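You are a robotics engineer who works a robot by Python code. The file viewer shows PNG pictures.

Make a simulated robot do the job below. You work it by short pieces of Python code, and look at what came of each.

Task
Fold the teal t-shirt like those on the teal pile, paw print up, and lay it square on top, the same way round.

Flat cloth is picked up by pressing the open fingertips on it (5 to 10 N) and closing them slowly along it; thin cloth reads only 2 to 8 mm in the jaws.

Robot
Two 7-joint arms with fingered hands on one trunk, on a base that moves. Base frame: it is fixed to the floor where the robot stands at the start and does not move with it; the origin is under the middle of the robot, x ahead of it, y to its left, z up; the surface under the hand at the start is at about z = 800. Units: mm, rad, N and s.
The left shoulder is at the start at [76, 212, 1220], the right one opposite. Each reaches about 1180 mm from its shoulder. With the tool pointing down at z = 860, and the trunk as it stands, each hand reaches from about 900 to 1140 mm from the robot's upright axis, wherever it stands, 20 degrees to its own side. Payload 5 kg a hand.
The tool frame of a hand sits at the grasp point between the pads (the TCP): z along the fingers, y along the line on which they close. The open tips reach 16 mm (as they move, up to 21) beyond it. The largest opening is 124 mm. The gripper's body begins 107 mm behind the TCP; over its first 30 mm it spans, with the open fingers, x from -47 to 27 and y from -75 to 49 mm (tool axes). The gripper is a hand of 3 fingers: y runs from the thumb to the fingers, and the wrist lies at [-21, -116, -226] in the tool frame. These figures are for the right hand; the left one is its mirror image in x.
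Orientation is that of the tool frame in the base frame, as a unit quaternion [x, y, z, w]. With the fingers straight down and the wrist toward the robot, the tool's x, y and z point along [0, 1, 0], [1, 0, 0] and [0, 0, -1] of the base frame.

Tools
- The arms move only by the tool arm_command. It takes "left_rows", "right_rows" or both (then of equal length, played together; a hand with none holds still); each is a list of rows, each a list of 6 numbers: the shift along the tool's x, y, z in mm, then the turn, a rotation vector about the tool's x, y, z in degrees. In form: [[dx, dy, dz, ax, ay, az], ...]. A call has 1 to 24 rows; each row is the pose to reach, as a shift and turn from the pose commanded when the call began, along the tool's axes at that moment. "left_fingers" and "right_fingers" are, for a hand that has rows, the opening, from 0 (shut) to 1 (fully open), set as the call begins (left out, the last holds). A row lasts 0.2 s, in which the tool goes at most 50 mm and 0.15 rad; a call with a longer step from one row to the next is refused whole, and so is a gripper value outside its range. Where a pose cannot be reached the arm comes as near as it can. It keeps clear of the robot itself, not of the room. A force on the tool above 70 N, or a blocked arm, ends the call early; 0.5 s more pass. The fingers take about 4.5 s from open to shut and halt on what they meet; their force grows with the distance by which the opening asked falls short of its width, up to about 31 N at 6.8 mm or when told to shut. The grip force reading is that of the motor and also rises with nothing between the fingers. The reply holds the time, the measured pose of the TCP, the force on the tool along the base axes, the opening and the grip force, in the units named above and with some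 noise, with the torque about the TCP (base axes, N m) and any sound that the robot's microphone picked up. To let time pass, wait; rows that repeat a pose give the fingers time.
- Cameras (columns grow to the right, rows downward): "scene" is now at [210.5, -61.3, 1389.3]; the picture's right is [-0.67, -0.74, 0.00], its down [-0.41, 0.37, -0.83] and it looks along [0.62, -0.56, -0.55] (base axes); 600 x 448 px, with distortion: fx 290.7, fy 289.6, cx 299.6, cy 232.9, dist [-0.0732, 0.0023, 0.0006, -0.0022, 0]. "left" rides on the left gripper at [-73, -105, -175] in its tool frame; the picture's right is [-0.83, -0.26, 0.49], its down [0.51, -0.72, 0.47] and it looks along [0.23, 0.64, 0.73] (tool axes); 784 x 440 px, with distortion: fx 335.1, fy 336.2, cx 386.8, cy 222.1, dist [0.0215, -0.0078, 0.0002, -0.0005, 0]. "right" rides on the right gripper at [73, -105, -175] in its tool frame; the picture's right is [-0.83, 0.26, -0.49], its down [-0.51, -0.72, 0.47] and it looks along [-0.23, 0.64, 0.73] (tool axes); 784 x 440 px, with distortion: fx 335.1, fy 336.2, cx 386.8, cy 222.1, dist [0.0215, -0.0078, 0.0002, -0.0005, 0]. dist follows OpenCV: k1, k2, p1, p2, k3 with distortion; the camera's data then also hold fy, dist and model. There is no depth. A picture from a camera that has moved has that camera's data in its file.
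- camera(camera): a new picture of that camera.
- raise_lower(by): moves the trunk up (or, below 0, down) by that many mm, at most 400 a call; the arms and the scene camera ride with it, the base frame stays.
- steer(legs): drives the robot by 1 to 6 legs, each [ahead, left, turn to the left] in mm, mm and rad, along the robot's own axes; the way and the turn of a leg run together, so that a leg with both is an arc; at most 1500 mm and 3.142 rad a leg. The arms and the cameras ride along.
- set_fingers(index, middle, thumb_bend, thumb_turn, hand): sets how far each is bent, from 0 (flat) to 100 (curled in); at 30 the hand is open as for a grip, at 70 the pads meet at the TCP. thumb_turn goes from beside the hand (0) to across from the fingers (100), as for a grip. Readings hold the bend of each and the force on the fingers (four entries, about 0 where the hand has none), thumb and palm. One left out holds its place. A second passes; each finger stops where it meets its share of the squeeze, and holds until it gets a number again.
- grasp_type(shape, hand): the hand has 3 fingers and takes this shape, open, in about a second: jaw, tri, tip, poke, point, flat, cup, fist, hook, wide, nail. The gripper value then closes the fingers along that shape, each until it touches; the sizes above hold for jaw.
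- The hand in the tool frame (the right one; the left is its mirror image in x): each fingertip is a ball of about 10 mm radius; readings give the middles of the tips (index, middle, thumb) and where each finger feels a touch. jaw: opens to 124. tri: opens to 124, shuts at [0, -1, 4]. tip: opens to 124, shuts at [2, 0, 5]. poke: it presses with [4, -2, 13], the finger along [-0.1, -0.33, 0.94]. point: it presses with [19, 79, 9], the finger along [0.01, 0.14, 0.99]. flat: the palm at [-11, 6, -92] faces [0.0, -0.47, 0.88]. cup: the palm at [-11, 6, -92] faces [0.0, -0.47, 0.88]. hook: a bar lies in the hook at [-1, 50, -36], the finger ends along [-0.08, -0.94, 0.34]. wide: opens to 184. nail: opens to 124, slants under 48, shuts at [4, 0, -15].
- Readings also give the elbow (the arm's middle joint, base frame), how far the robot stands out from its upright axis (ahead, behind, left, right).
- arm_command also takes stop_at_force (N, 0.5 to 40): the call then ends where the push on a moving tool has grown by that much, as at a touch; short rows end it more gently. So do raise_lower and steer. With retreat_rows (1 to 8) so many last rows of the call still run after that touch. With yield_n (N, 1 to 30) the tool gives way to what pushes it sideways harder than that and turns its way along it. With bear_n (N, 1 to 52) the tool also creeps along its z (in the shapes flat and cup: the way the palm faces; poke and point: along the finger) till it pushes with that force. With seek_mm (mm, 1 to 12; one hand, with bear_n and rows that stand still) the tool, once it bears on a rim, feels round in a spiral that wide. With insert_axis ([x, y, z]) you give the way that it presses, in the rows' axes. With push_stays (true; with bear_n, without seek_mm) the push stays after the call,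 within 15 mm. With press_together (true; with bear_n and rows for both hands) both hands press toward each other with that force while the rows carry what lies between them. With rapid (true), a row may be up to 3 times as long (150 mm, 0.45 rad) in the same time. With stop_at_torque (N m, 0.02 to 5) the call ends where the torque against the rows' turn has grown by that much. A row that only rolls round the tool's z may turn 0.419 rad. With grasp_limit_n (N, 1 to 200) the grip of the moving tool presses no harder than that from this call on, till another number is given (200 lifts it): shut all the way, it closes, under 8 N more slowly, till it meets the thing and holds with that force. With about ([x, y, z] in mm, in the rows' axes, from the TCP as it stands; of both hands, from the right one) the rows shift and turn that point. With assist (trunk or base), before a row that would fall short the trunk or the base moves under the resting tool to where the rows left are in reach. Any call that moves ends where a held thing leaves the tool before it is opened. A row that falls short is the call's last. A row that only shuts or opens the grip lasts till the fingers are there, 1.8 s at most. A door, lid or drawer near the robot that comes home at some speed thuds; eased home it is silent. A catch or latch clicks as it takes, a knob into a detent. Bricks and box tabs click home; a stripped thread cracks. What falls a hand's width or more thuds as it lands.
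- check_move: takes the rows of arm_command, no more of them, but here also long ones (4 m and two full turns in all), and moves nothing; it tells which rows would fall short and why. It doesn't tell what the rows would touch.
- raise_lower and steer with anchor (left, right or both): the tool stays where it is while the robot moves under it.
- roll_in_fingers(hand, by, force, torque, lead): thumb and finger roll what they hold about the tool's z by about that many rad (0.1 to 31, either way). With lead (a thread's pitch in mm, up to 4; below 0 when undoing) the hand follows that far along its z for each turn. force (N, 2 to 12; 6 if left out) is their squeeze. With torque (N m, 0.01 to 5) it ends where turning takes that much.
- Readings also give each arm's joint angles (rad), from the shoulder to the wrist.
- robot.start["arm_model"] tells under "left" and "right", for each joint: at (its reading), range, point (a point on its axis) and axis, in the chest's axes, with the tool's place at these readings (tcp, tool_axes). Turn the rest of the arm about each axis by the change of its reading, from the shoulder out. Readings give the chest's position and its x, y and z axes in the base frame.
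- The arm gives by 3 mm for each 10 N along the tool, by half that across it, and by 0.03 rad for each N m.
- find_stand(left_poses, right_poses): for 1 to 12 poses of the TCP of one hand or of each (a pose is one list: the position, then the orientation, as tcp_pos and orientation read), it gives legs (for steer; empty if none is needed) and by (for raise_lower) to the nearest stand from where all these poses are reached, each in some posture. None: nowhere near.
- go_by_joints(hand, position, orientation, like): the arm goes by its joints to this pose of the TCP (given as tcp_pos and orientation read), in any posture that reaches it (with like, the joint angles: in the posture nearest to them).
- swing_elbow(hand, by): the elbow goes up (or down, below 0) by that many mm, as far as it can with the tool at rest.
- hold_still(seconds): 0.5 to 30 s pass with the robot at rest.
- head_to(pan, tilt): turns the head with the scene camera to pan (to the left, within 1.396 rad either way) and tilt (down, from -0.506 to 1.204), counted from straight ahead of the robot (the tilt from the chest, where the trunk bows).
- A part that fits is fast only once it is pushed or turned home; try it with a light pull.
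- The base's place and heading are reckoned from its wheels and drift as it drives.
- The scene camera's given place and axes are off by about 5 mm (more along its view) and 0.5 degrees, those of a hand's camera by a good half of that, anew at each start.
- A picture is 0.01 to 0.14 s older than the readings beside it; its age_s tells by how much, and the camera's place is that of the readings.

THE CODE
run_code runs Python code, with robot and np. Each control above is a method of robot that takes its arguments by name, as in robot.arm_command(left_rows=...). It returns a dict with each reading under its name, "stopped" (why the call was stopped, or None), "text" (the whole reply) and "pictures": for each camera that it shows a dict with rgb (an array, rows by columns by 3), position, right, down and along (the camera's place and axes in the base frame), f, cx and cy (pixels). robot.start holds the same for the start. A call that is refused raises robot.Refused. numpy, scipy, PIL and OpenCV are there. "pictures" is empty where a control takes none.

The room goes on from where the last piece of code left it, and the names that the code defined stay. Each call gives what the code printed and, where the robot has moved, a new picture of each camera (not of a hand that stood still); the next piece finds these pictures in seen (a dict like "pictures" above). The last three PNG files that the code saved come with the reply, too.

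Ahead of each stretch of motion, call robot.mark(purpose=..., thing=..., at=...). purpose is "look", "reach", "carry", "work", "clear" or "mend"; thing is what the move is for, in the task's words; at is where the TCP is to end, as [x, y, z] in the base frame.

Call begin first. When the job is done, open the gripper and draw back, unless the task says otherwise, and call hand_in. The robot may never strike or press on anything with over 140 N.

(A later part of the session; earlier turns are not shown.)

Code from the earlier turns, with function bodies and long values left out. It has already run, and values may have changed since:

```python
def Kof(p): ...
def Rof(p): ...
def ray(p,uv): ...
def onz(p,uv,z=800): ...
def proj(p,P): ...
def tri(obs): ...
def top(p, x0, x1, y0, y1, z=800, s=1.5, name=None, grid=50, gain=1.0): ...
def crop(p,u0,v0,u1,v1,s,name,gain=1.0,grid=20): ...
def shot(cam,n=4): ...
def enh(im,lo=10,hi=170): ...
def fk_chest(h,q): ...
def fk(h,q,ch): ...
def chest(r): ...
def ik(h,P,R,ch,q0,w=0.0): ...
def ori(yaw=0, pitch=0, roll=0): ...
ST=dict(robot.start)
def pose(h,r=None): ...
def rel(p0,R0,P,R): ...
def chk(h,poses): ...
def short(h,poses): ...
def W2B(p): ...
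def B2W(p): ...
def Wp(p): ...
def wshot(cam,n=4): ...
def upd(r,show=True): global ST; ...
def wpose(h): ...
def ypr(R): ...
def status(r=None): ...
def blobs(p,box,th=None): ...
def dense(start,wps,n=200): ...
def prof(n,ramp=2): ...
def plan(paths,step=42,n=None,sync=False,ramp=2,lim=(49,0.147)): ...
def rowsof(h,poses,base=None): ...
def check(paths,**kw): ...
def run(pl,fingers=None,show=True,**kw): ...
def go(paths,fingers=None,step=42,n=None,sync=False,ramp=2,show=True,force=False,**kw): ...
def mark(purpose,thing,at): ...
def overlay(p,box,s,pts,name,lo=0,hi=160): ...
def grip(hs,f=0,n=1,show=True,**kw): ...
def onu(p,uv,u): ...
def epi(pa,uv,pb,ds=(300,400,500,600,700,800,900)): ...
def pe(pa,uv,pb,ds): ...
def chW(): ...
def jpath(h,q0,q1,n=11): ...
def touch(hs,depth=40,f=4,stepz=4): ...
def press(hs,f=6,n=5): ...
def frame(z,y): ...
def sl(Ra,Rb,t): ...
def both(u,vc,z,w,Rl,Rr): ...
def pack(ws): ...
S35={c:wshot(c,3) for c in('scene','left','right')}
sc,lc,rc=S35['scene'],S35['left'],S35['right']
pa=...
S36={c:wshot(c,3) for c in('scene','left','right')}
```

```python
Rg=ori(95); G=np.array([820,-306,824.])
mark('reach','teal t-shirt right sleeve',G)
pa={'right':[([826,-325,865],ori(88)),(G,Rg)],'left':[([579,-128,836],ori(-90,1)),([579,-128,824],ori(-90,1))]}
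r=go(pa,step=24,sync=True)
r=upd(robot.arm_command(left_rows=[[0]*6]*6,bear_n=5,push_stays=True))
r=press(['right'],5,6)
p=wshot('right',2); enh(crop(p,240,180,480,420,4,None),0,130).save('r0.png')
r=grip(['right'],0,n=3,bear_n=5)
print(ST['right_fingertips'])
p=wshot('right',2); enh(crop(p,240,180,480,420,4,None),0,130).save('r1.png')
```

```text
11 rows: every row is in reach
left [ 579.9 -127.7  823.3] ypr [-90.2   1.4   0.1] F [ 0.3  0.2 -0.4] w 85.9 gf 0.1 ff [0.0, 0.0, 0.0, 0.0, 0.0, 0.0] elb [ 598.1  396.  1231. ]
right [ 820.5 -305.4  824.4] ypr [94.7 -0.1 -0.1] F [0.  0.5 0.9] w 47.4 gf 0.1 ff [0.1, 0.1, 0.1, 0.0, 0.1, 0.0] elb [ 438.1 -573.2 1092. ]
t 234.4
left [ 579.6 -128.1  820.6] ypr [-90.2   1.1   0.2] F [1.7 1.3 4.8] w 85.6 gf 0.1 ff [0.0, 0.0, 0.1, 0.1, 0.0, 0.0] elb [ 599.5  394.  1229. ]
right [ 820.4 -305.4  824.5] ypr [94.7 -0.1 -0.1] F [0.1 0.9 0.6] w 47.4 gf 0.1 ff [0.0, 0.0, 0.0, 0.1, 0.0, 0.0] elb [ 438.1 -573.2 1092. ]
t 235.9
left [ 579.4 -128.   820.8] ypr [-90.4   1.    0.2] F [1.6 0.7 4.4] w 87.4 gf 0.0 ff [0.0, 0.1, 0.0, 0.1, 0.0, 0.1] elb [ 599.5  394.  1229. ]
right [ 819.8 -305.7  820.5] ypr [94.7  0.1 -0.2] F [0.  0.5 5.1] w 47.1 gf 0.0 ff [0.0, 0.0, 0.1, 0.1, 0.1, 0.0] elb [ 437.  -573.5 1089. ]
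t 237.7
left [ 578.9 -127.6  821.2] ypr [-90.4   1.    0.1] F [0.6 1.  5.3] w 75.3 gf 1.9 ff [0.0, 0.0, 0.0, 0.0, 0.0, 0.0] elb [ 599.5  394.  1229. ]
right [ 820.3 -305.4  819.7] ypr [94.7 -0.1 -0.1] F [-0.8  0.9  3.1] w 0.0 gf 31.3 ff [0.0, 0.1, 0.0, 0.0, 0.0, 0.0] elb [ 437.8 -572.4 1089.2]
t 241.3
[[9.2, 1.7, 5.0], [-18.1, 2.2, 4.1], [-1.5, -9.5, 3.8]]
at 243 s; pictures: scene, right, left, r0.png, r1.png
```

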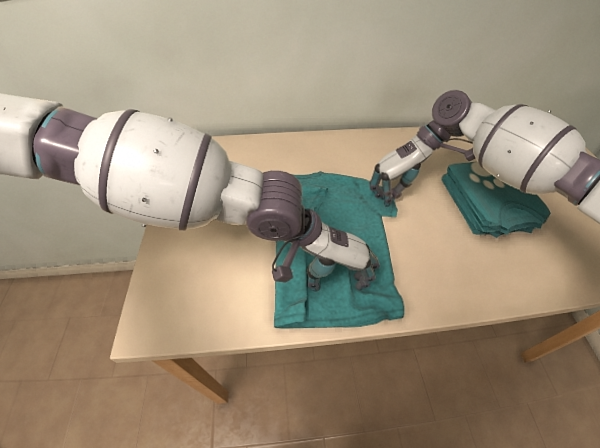

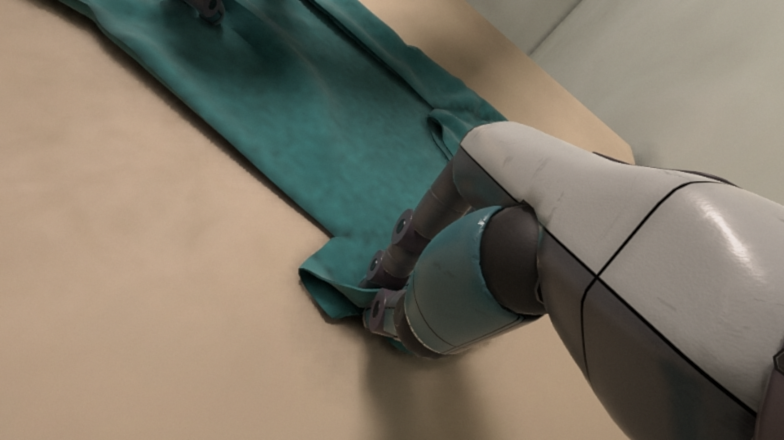

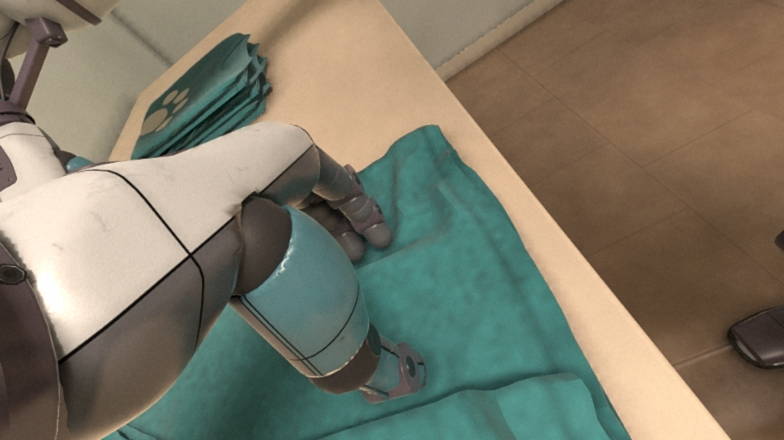

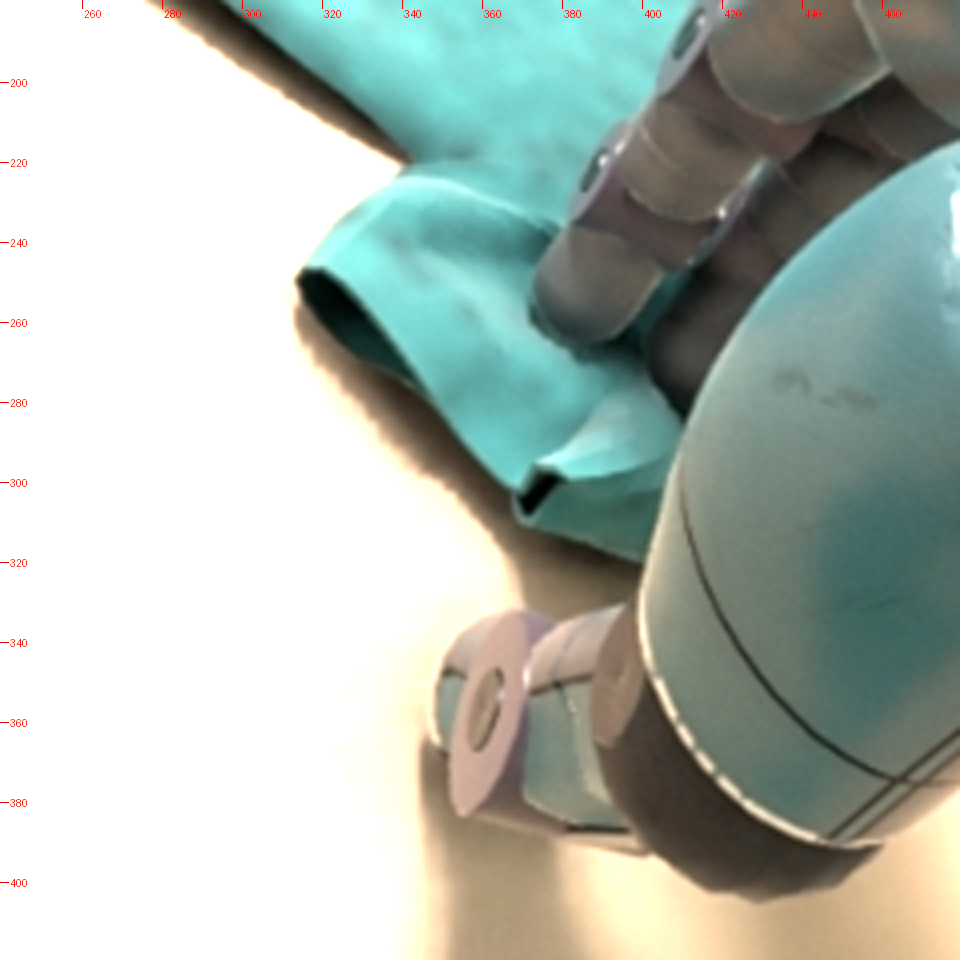

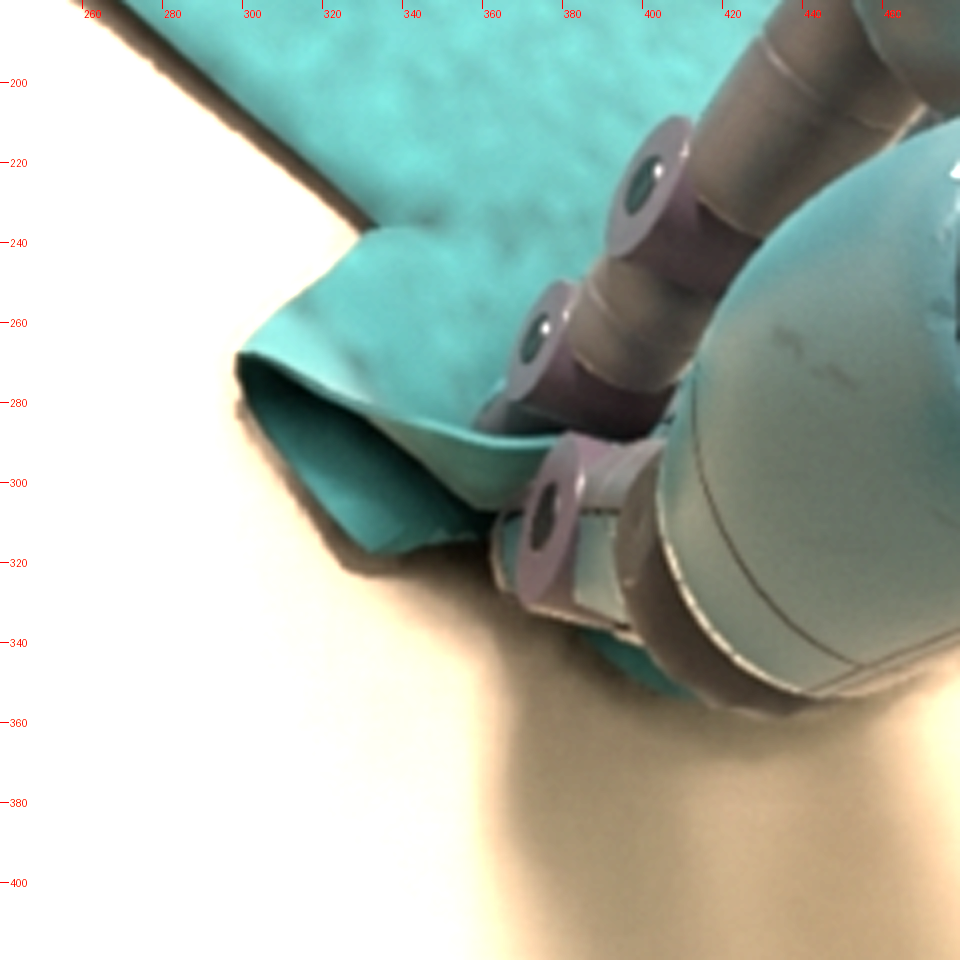

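```python
r=upd(robot.arm_command(left_rows=[[0,0,0,0,0,0]],left_fingers=0.72),False)
mark('work','teal t-shirt right side',[868,-60,852])
r=go({'right':[([838,-310,850],ori(92)),([860,-270,905],ori(88)),([868,-185,945],ori(84,-5)),([868,-110,912],ori(82,-20)),([868,-60,853],ori(80,-33))]},step=16)
print(ST['right_fingertips'])
S37={c:wshot(c,3) for c in('scene','left','right')}
enh(top(S37['scene'],450,1030,-380,150,z=812,s=1.8,grid=50),0,190).save('t.png')
```

```text
25 rows: every row is in reach
left [ 579.2 -127.5  821.3] ypr [-90.2   1.    0.1] F [1.  0.5 4.6] w 70.4 gf 1.1 ff [0.1, 0.0, 0.0, 0.0, 0.0, 0.0] elb [ 599.5  395.2 1228.9]
right [867.1 -60.4 851.3] ypr [ 80.4 -33.2  -0.1] F [-1.9  0.   2. ] w 0.0 gf 31.2 ff [0.1, 0.0, 0.0, 0.1, 0.0, 0.0] elb [ 598.1 -367.3 1137.9]
t 254.6
[[9.2, 1.7, 5.0], [-17.5, 3.1, 4.6], [-2.0, -9.2, 4.4]]
at 260 s; pictures: scene, right, left, t.png
```

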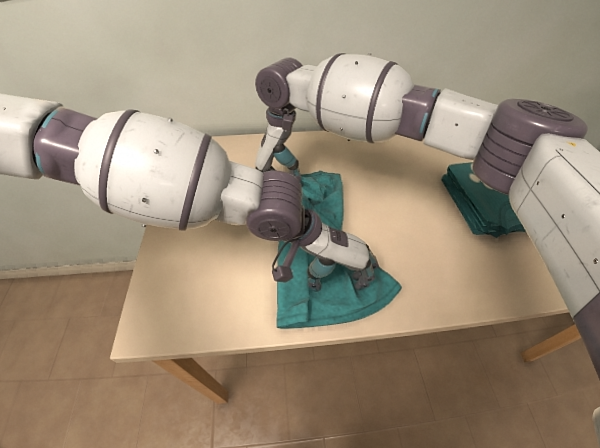

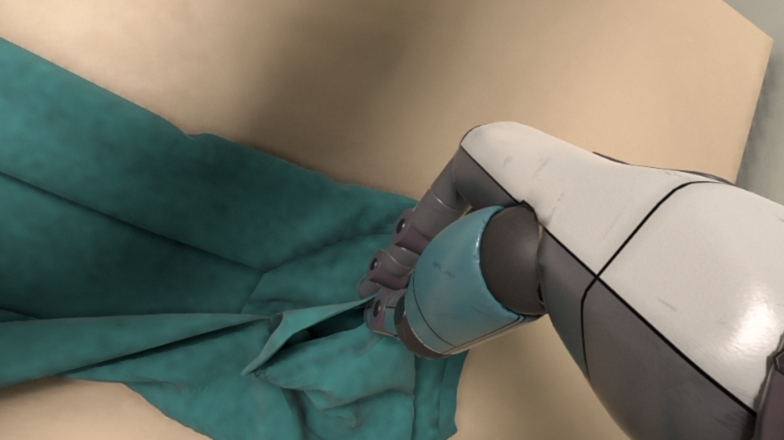

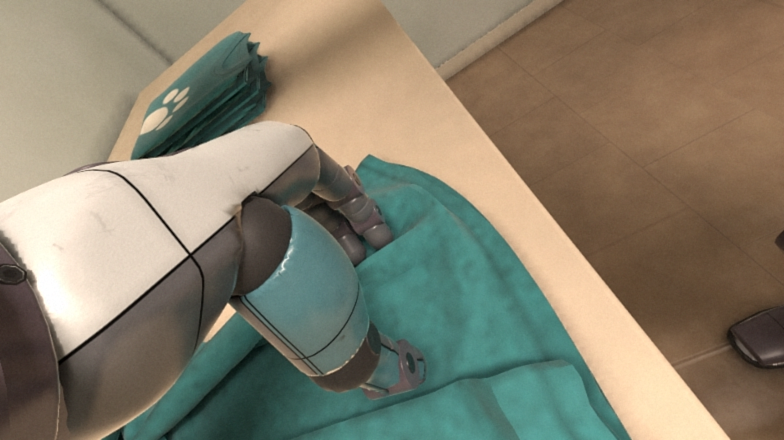

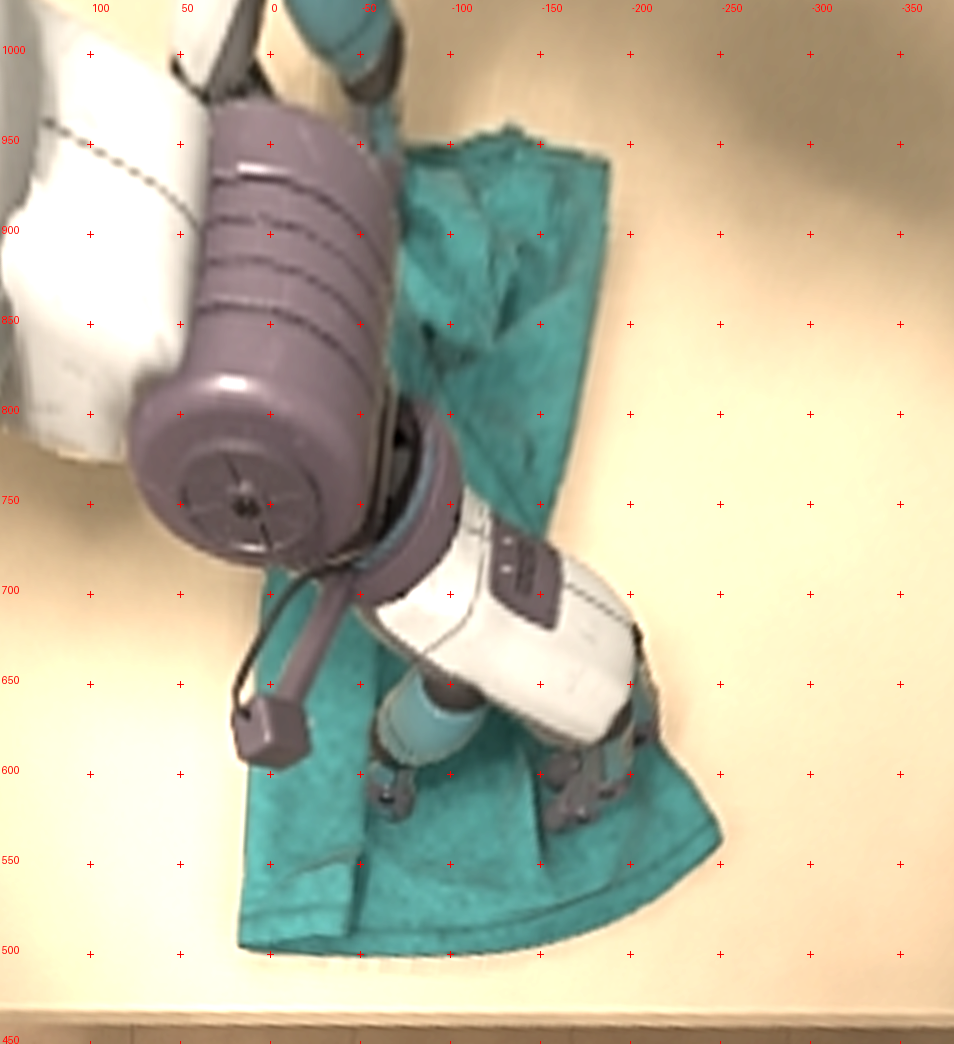

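```python
mark('mend','teal t-shirt right side',[828,-68,850])
r=go({'right':[([828,-68,850],ori(82,-33))]},step=10,ramp=1)
mark('reach','teal t-shirt hem corner',[560,-150,890])
r=go({'left':[([579,-127,850],ori(-90,1)),([570,-140,890],ori(-90,0))]},step=18,fingers={'left':0.72})
S38={c:wshot(c,3) for c in('scene','left','right')}
enh(top(S38['scene'],450,1030,-380,150,z=812,s=1.8,grid=50),0,190).save('t.png')
```

```text
5 rows: every row is in reach
left [ 579.1 -127.6  821.3] ypr [-90.4   1.    0.1] F [0.2 0.5 5.3] w 70.4 gf 0.5 ff [0.0, 0.0, 0.1, 0.0, 0.0, 0.1] elb [ 599.4  395.3 1230.1]
right [828.4 -68.1 849.6] ypr [ 81.9 -33.    0.3] F [-1.   0.3  1.6] w 0.0 gf 30.7 ff [0.2, 0.1, 0.1, 0.1, 0.0, 0.0] elb [ 586.2 -397.1 1137.3]
t 262.6
6 rows: every row is in reach
left [ 570.9 -140.   888.2] ypr [-89.9   0.3   0. ] F [ 0.5  0.3 -0.2] w 91.8 gf 0.2 ff [0.0, 0.0, 0.1, 0.0, 0.0, 0.0] elb [ 598.1  388.8 1276.1]
right [828.4 -68.2 849.9] ypr [ 82.  -32.9   0.5] F [-0.6  0.5  2. ] w 0.0 gf 30.5 ff [0.0, 0.0, 0.0, 0.0, 0.1, 0.0] elb [ 586.2 -397.1 1137.3]
t 265.0
at 270 s; pictures: scene, right, left, t.png
```

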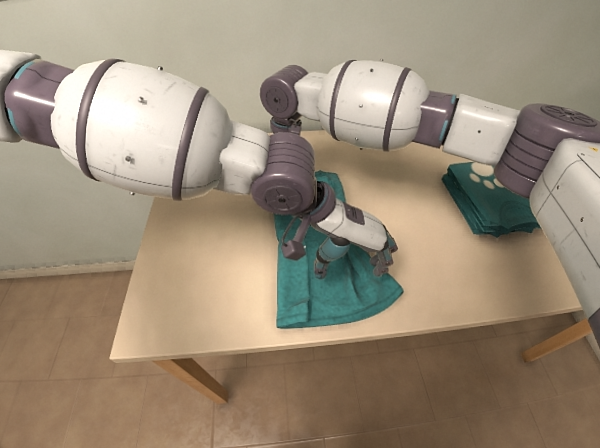

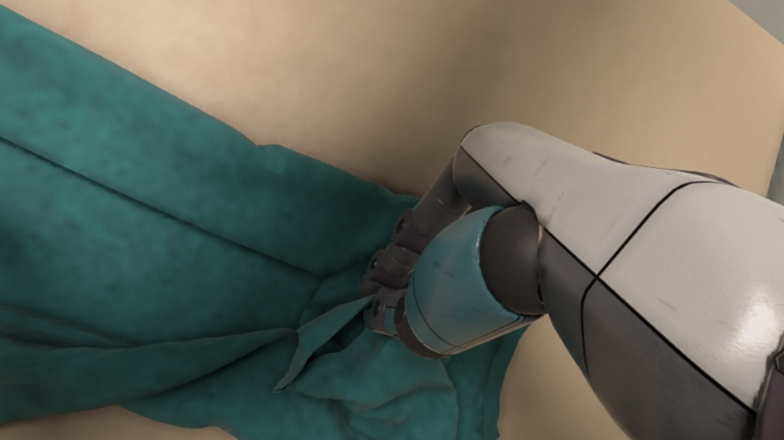

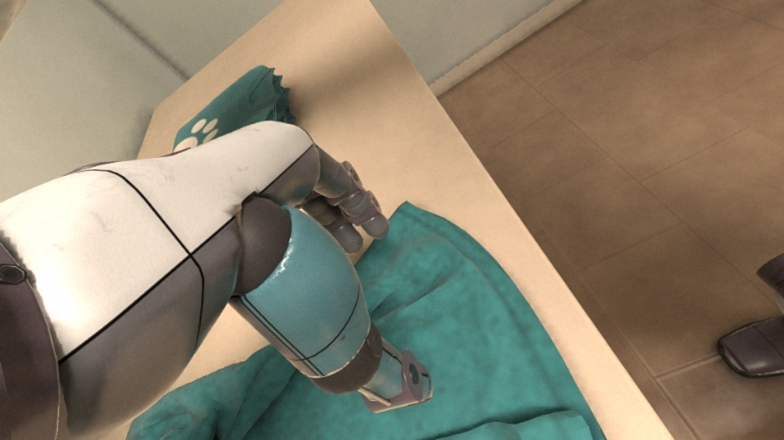

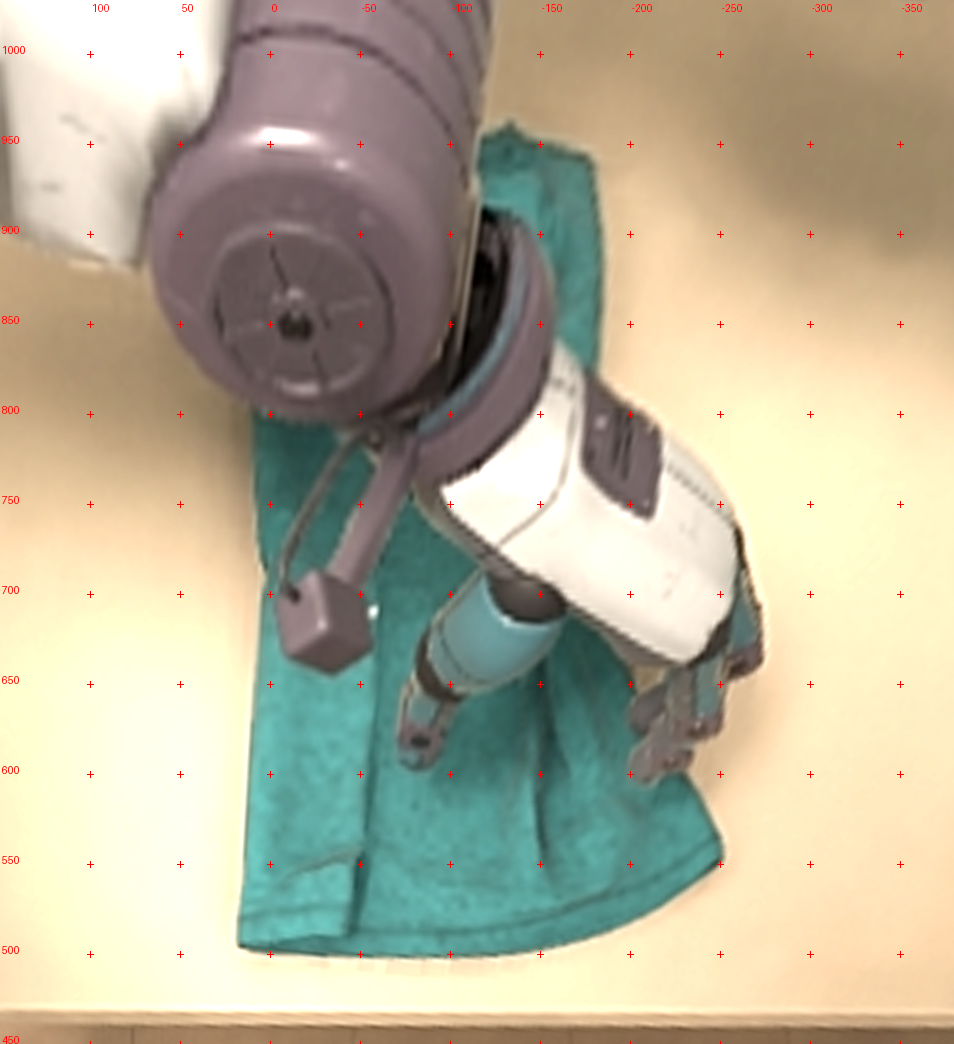

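```python
sc,lc,rc=S38['scene'],S38['left'],S38['right']
print(tri([(sc,(403,291)),(lc,(407,202))]),onz(lc,(407,202),803))
enh(crop(lc,230,170,520,440,4,None),0,160).save('l.png')
enh(top(lc,470,760,-300,-20,z=808,s=3.5,grid=20),0,160).save('t.png')
enh(top(rc,600,960,-220,60,z=815,s=3,grid=20),0,130).save('r.png')
```

```text
(array([ 543.8, -242.4,  833.9]), [1.2050793378468114, 1.2050793378467486]) [ 551.3 -271.9  803. ]
at 270 s; pictures: l.png, t.png, r.png
```

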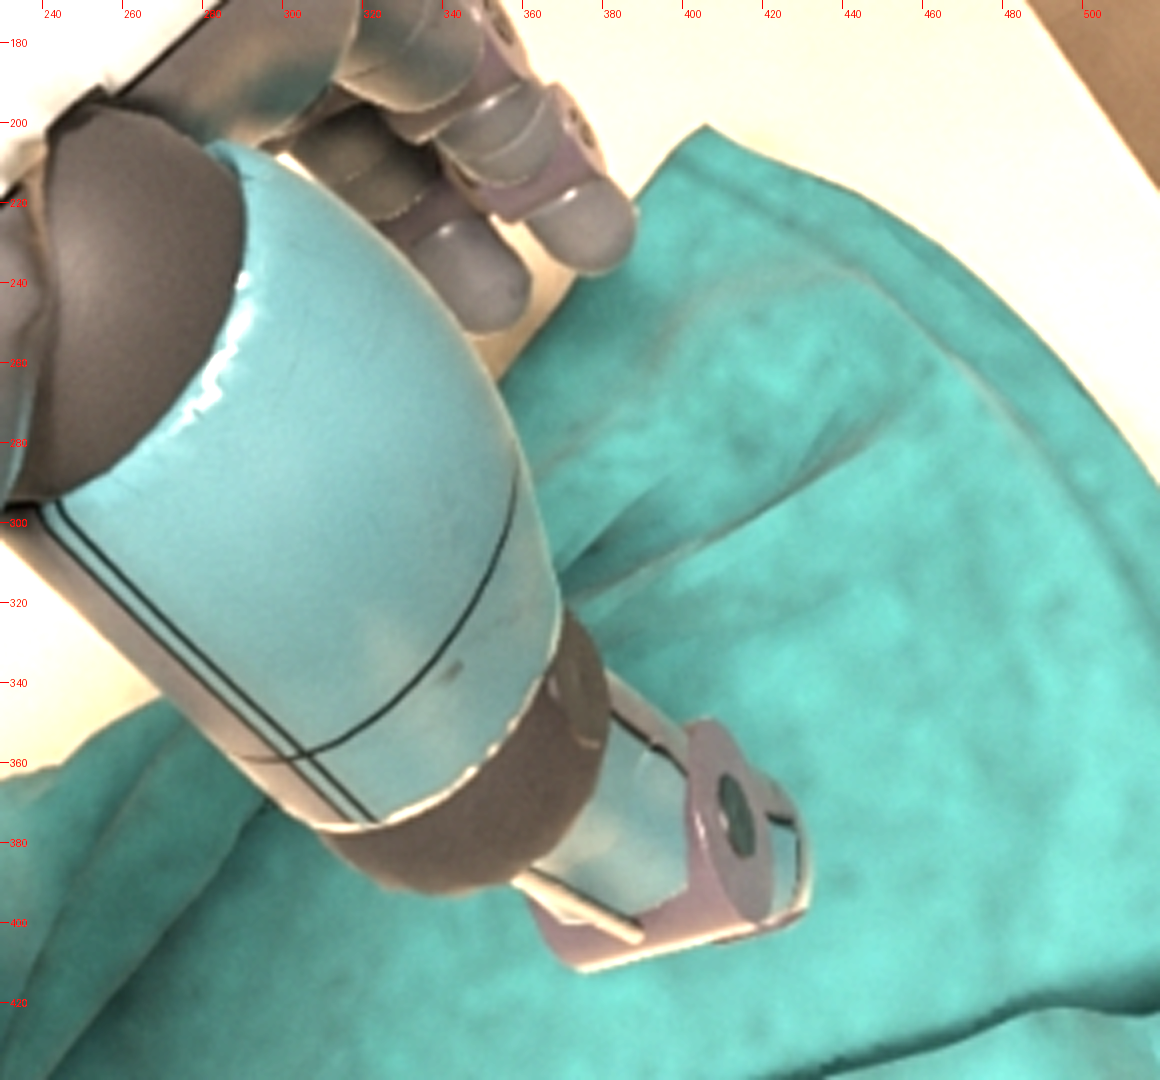

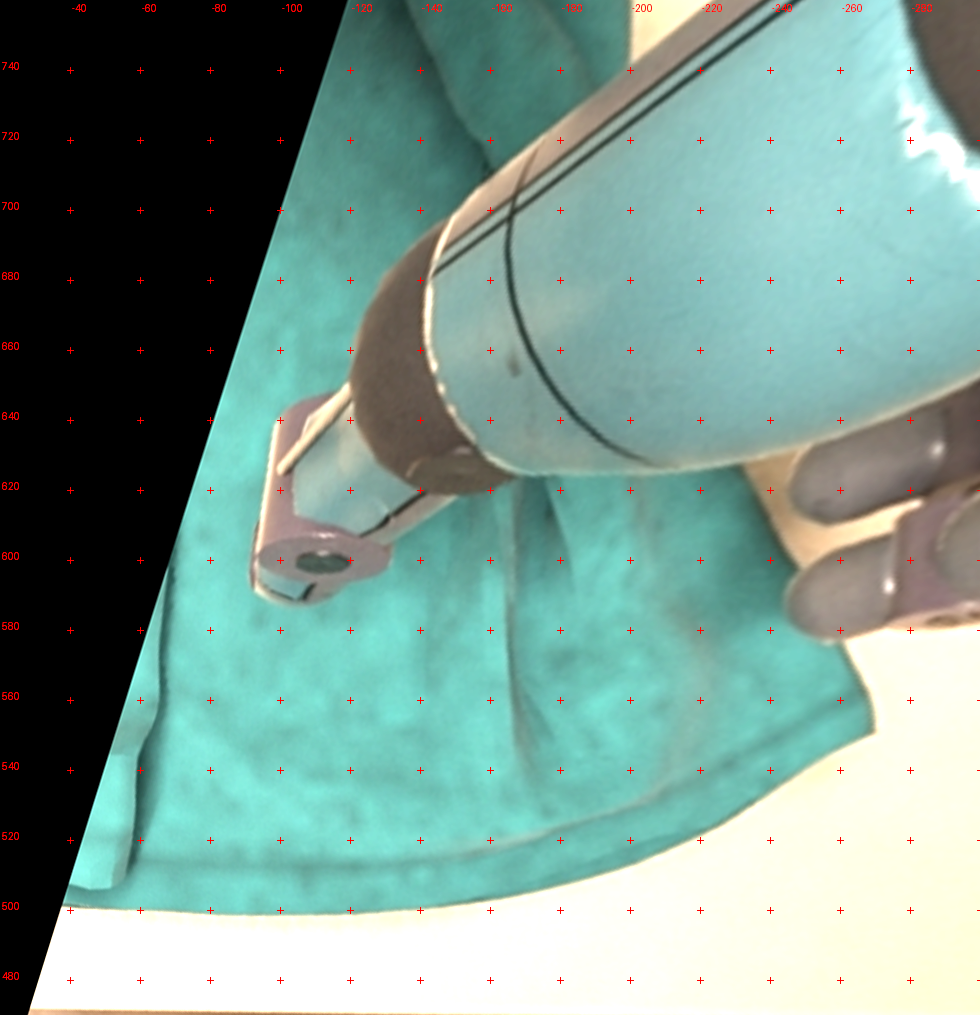

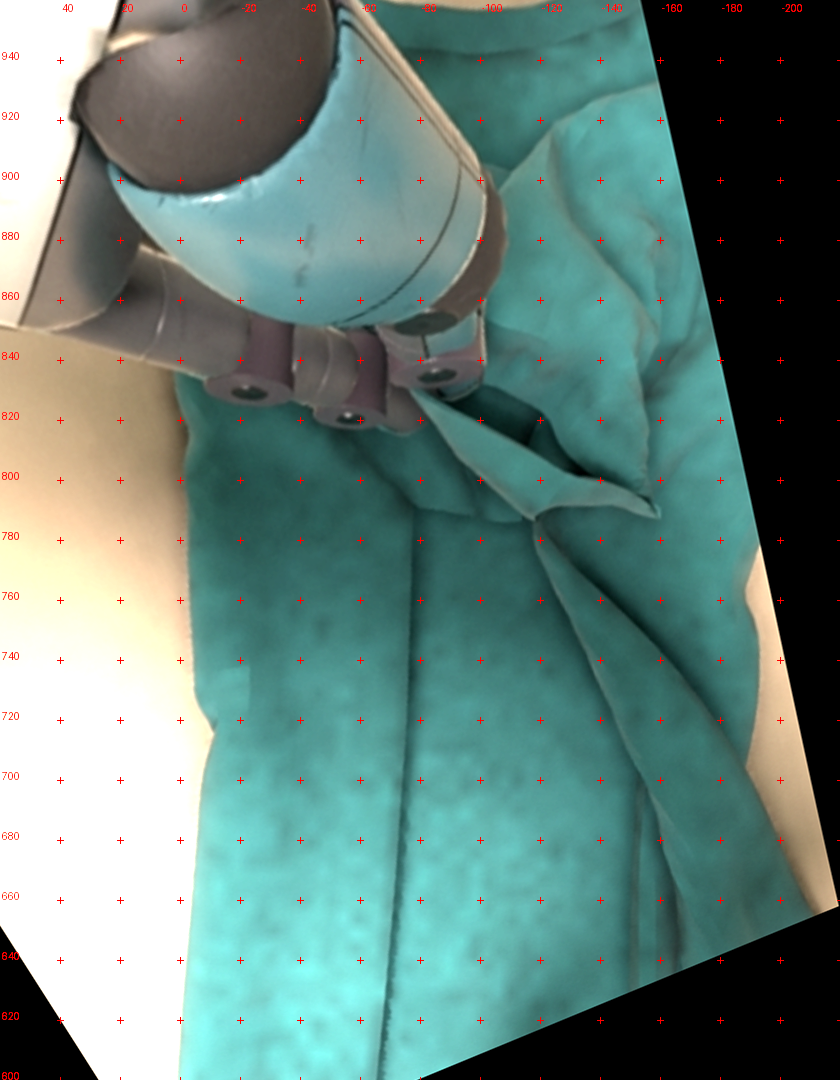

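```python
S39={c:wshot(c,4) for c in ['scene','left','right']}
status() if callable(status) else None
from PIL import Image
for c in ['scene','left','right']:
    im=Image.fromarray(S39[c]['rgb'].astype(np.uint8))
    im=im.resize((im.width*2,im.height*2),Image.LANCZOS)
    im.save(f'/tmp/s39_{c}.png')
```

```text
left [ 570.9 -140.   888.2] ypr [-89.9   0.3   0. ] F [ 0.5  0.3 -0.2] w 91.8 gf 0.2 ff [0.0, 0.0, 0.1, 0.0, 0.0, 0.0] elb [ 598.1  388.8 1276.1]
right [828.4 -68.2 849.9] ypr [ 82.  -32.9   0.5] F [-0.6  0.5  2. ] w 0.0 gf 30.5 ff [0.0, 0.0, 0.0, 0.0, 0.1, 0.0] elb [ 586.2 -397.1 1137.3]
t 265.0
at 280 s; pictures: s39_scene.png, s39_left.png, s39_right.png
```

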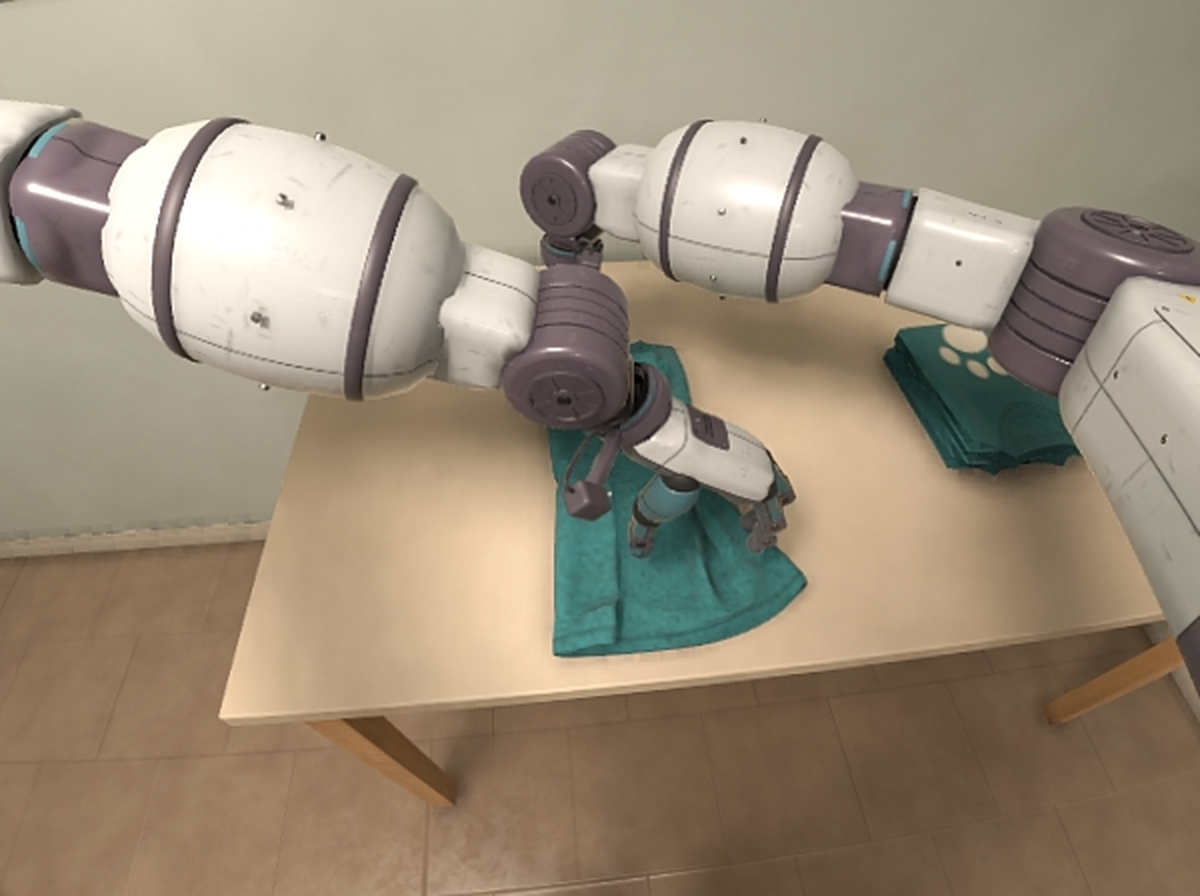

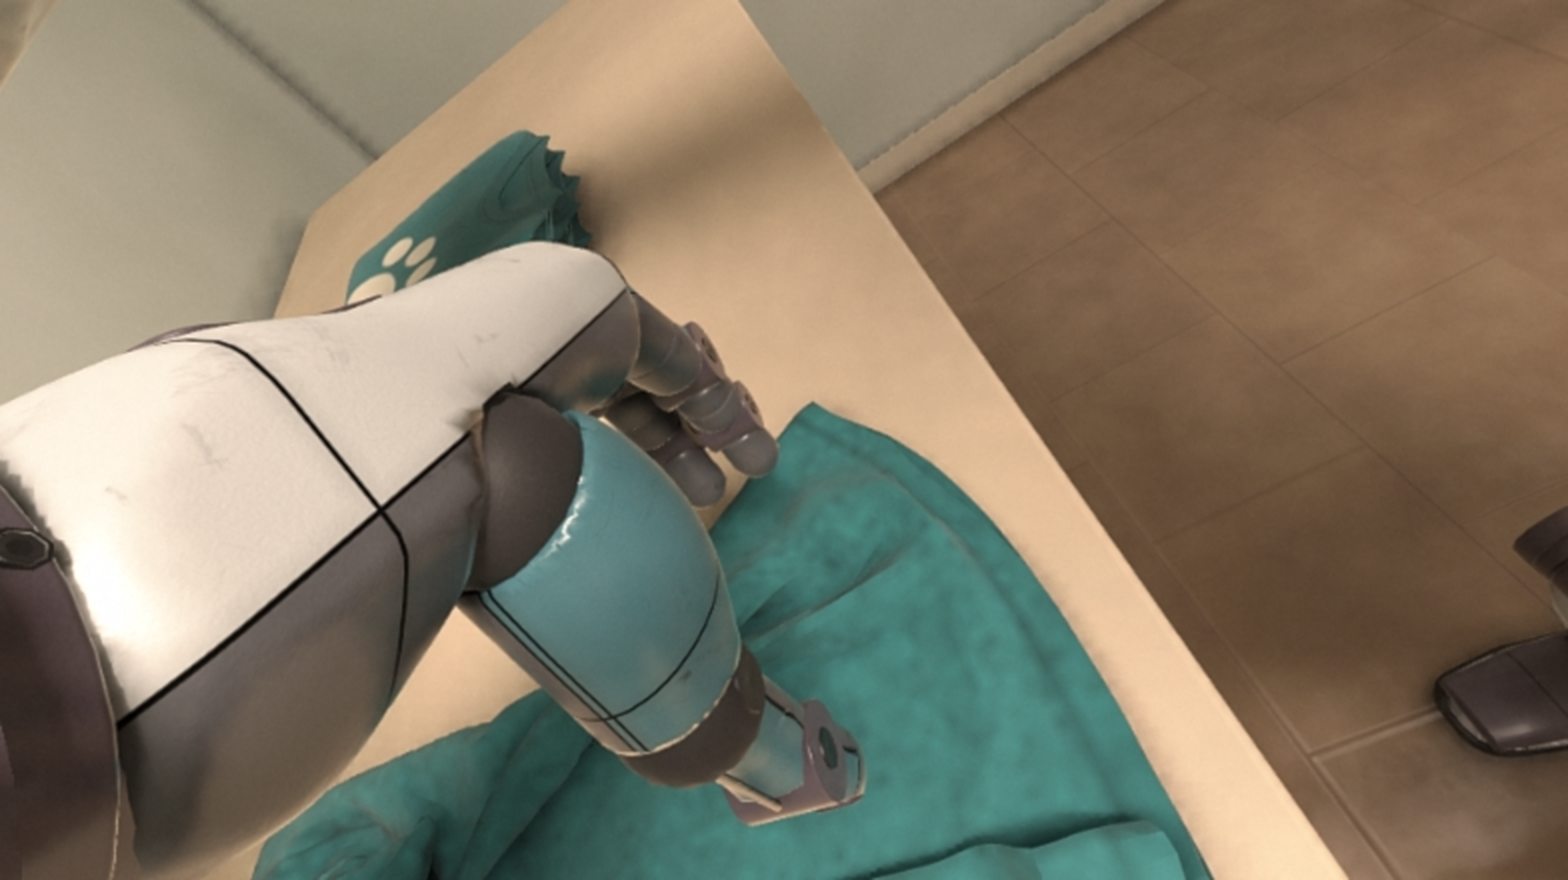

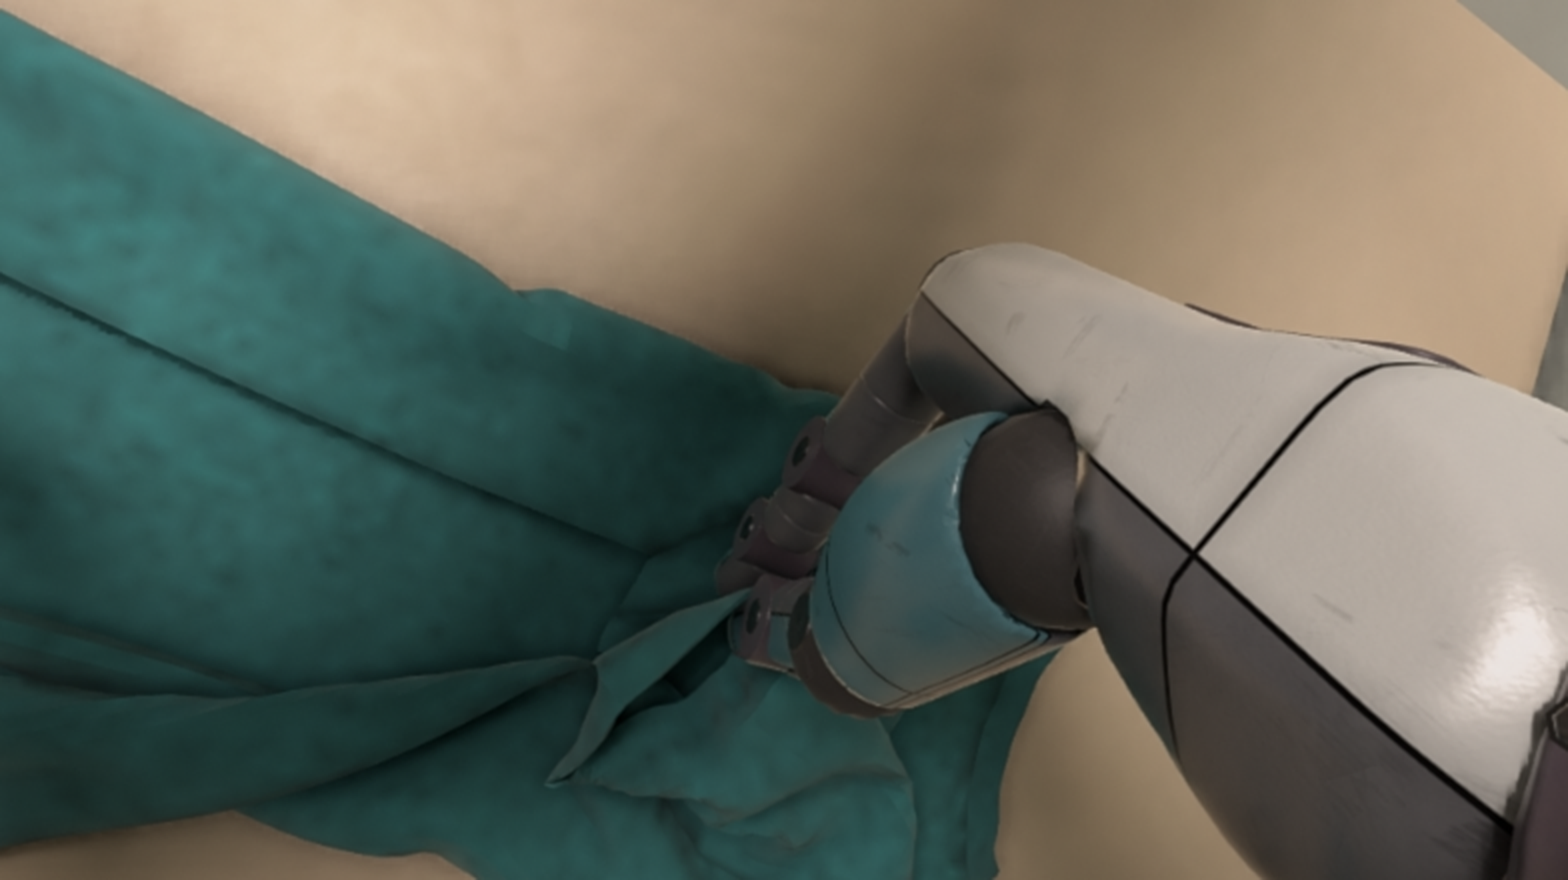

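```python
sc,lf,rt=S39['scene'],S39['left'],S39['right']
print(tri([(sc,(403,290.5)),(lf,(406,202))]))
for z in (802,810,820): print(z,onz(sc,(403,290.5),z),onz(lf,(406,202),z))
a=enh(top(sc,450,800,-330,60,z=804,s=2.2),10,200); b=enh(top(lf,450,800,-330,60,z=804,s=2.2),10,200)
W_=Image.new('RGB',(a.width*2,a.height)); W_.paste(a,(0,0)); W_.paste(b,(a.width,0)); W_.save('/tmp/a.png')
enh(crop(lf,330,170,560,400,4,None),10,200).save('/tmp/b.png')
enh(top(rt,600,1000,-300,60,z=806,s=2.2),5,150).save('/tmp/c.png')
```

```text
(array([ 544.6, -242.4,  834.7]), [1.1804477931598611, 1.1804477931599926])
802 [ 558.6 -256.3  802. ] [ 552.5 -273.6  802. ]
810 [ 554.9 -252.7  810. ] [ 550.8 -266.2  810. ]
820 [ 550.2 -248.2  820. ] [ 548.7 -257.   820. ]
at 280 s; pictures: a.png, b.png, c.png
```

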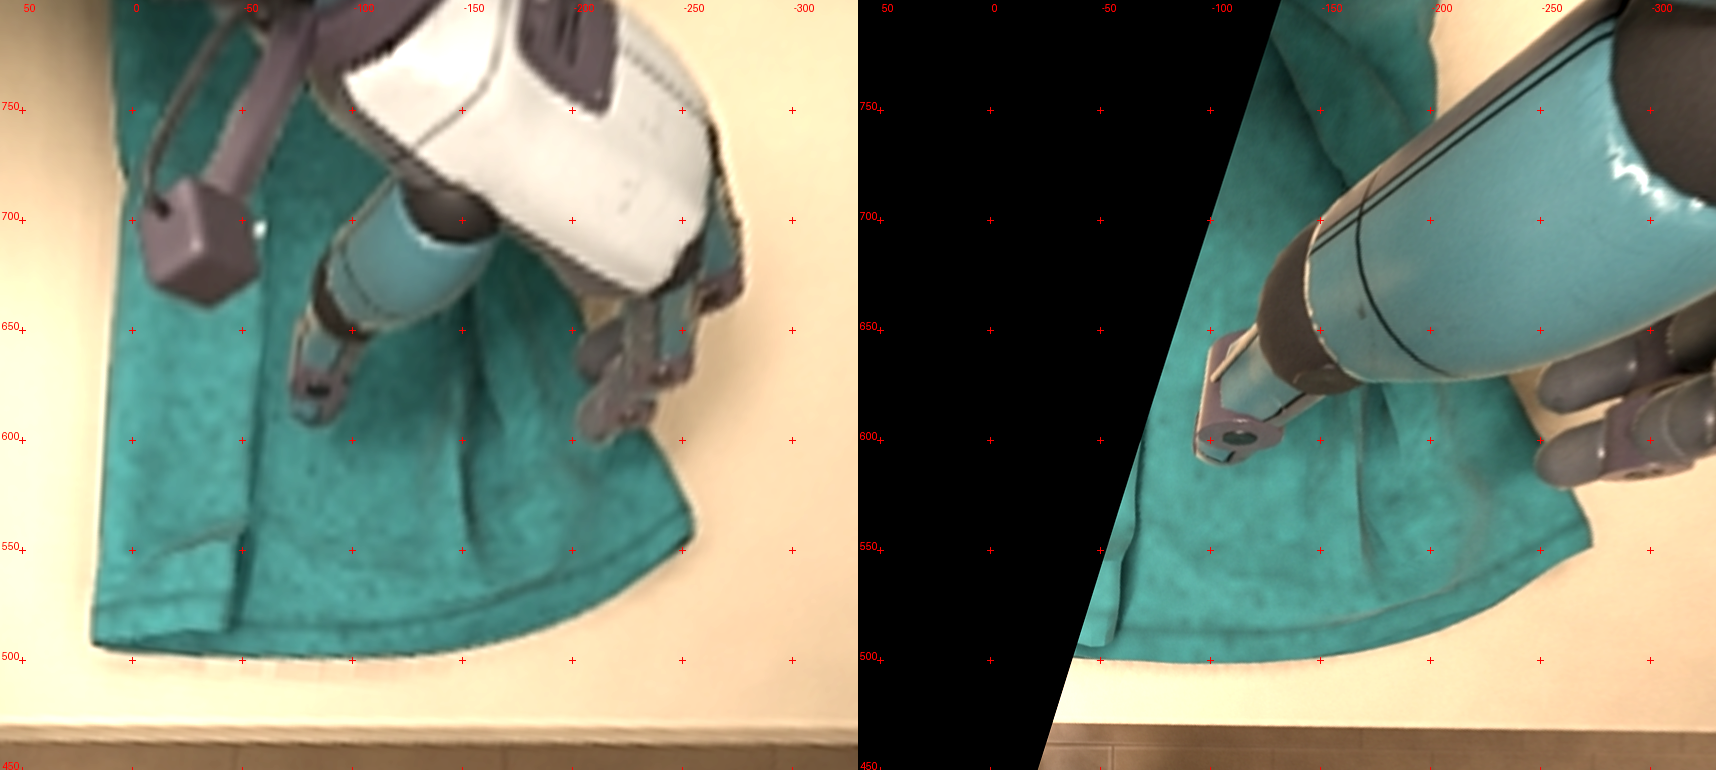

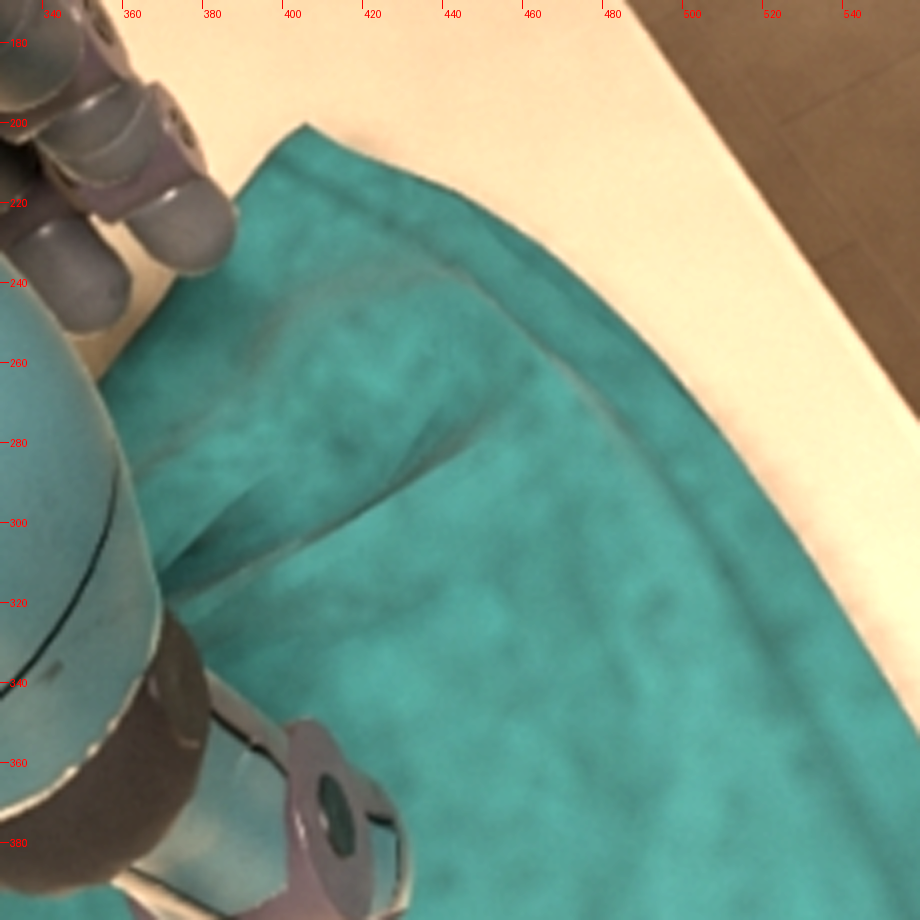

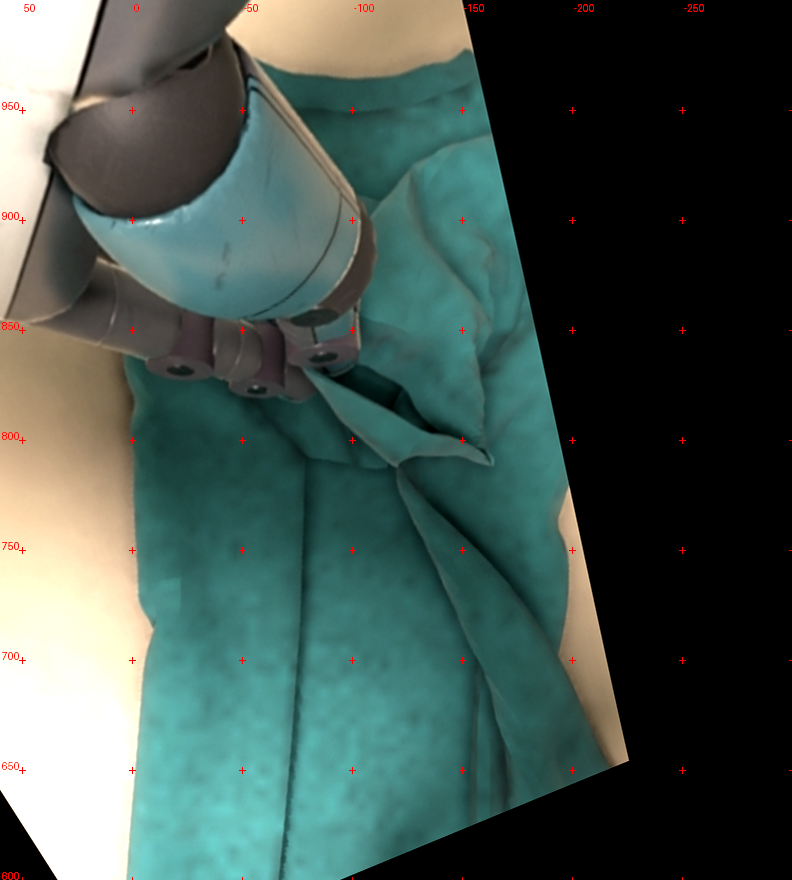

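```python
mark('reach','right hem corner of the teal t-shirt',[578,-236,820])
r=go({'left':[(np.array([577,-228,862.]),ori(-72,0,0))]},fingers={'left':0.46},step=30)
S40={c:wshot(c,4) for c in ['scene','left']}
l2=S40['left']
a=enh(top(lf,480,720,-330,-100,z=804,s=3.2),10,200); b=enh(top(l2,480,720,-330,-100,z=804,s=3.2),10,200)
W_=Image.new('RGB',(a.width*2,a.height)); W_.paste(a,(0,0)); W_.paste(b,(a.width,0)); W_.save('/tmp/a.png')
enh(crop(l2,280,200,560,440,4,None),10,200).save('/tmp/b.png')
print(lf['position'],l2['position'])
```

```text
6 rows: every row is in reach
left [ 576.8 -228.5  861.4] ypr [-72.1  -0.5   0. ] F [ 0.5  0.3 -0.3] w 55.8 gf 0.1 ff [0.1, 0.0, 0.0, 0.1, 0.0, 0.0] elb [ 625.8  306.8 1213.8]
right [828.2 -68.2 849.8] ypr [ 82.  -33.    0.4] F [-0.7  0.5  1.4] w 0.0 gf 30.9 ff [0.1, 0.0, 0.1, 0.1, 0.1, 0.0] elb [ 586.2 -397.1 1137.3]
t 282.5
[ 497.5  -34.6 1061.2] [ 474.7 -152.5 1035.9]
at 287 s; pictures: scene, left, a.png, b.png
```

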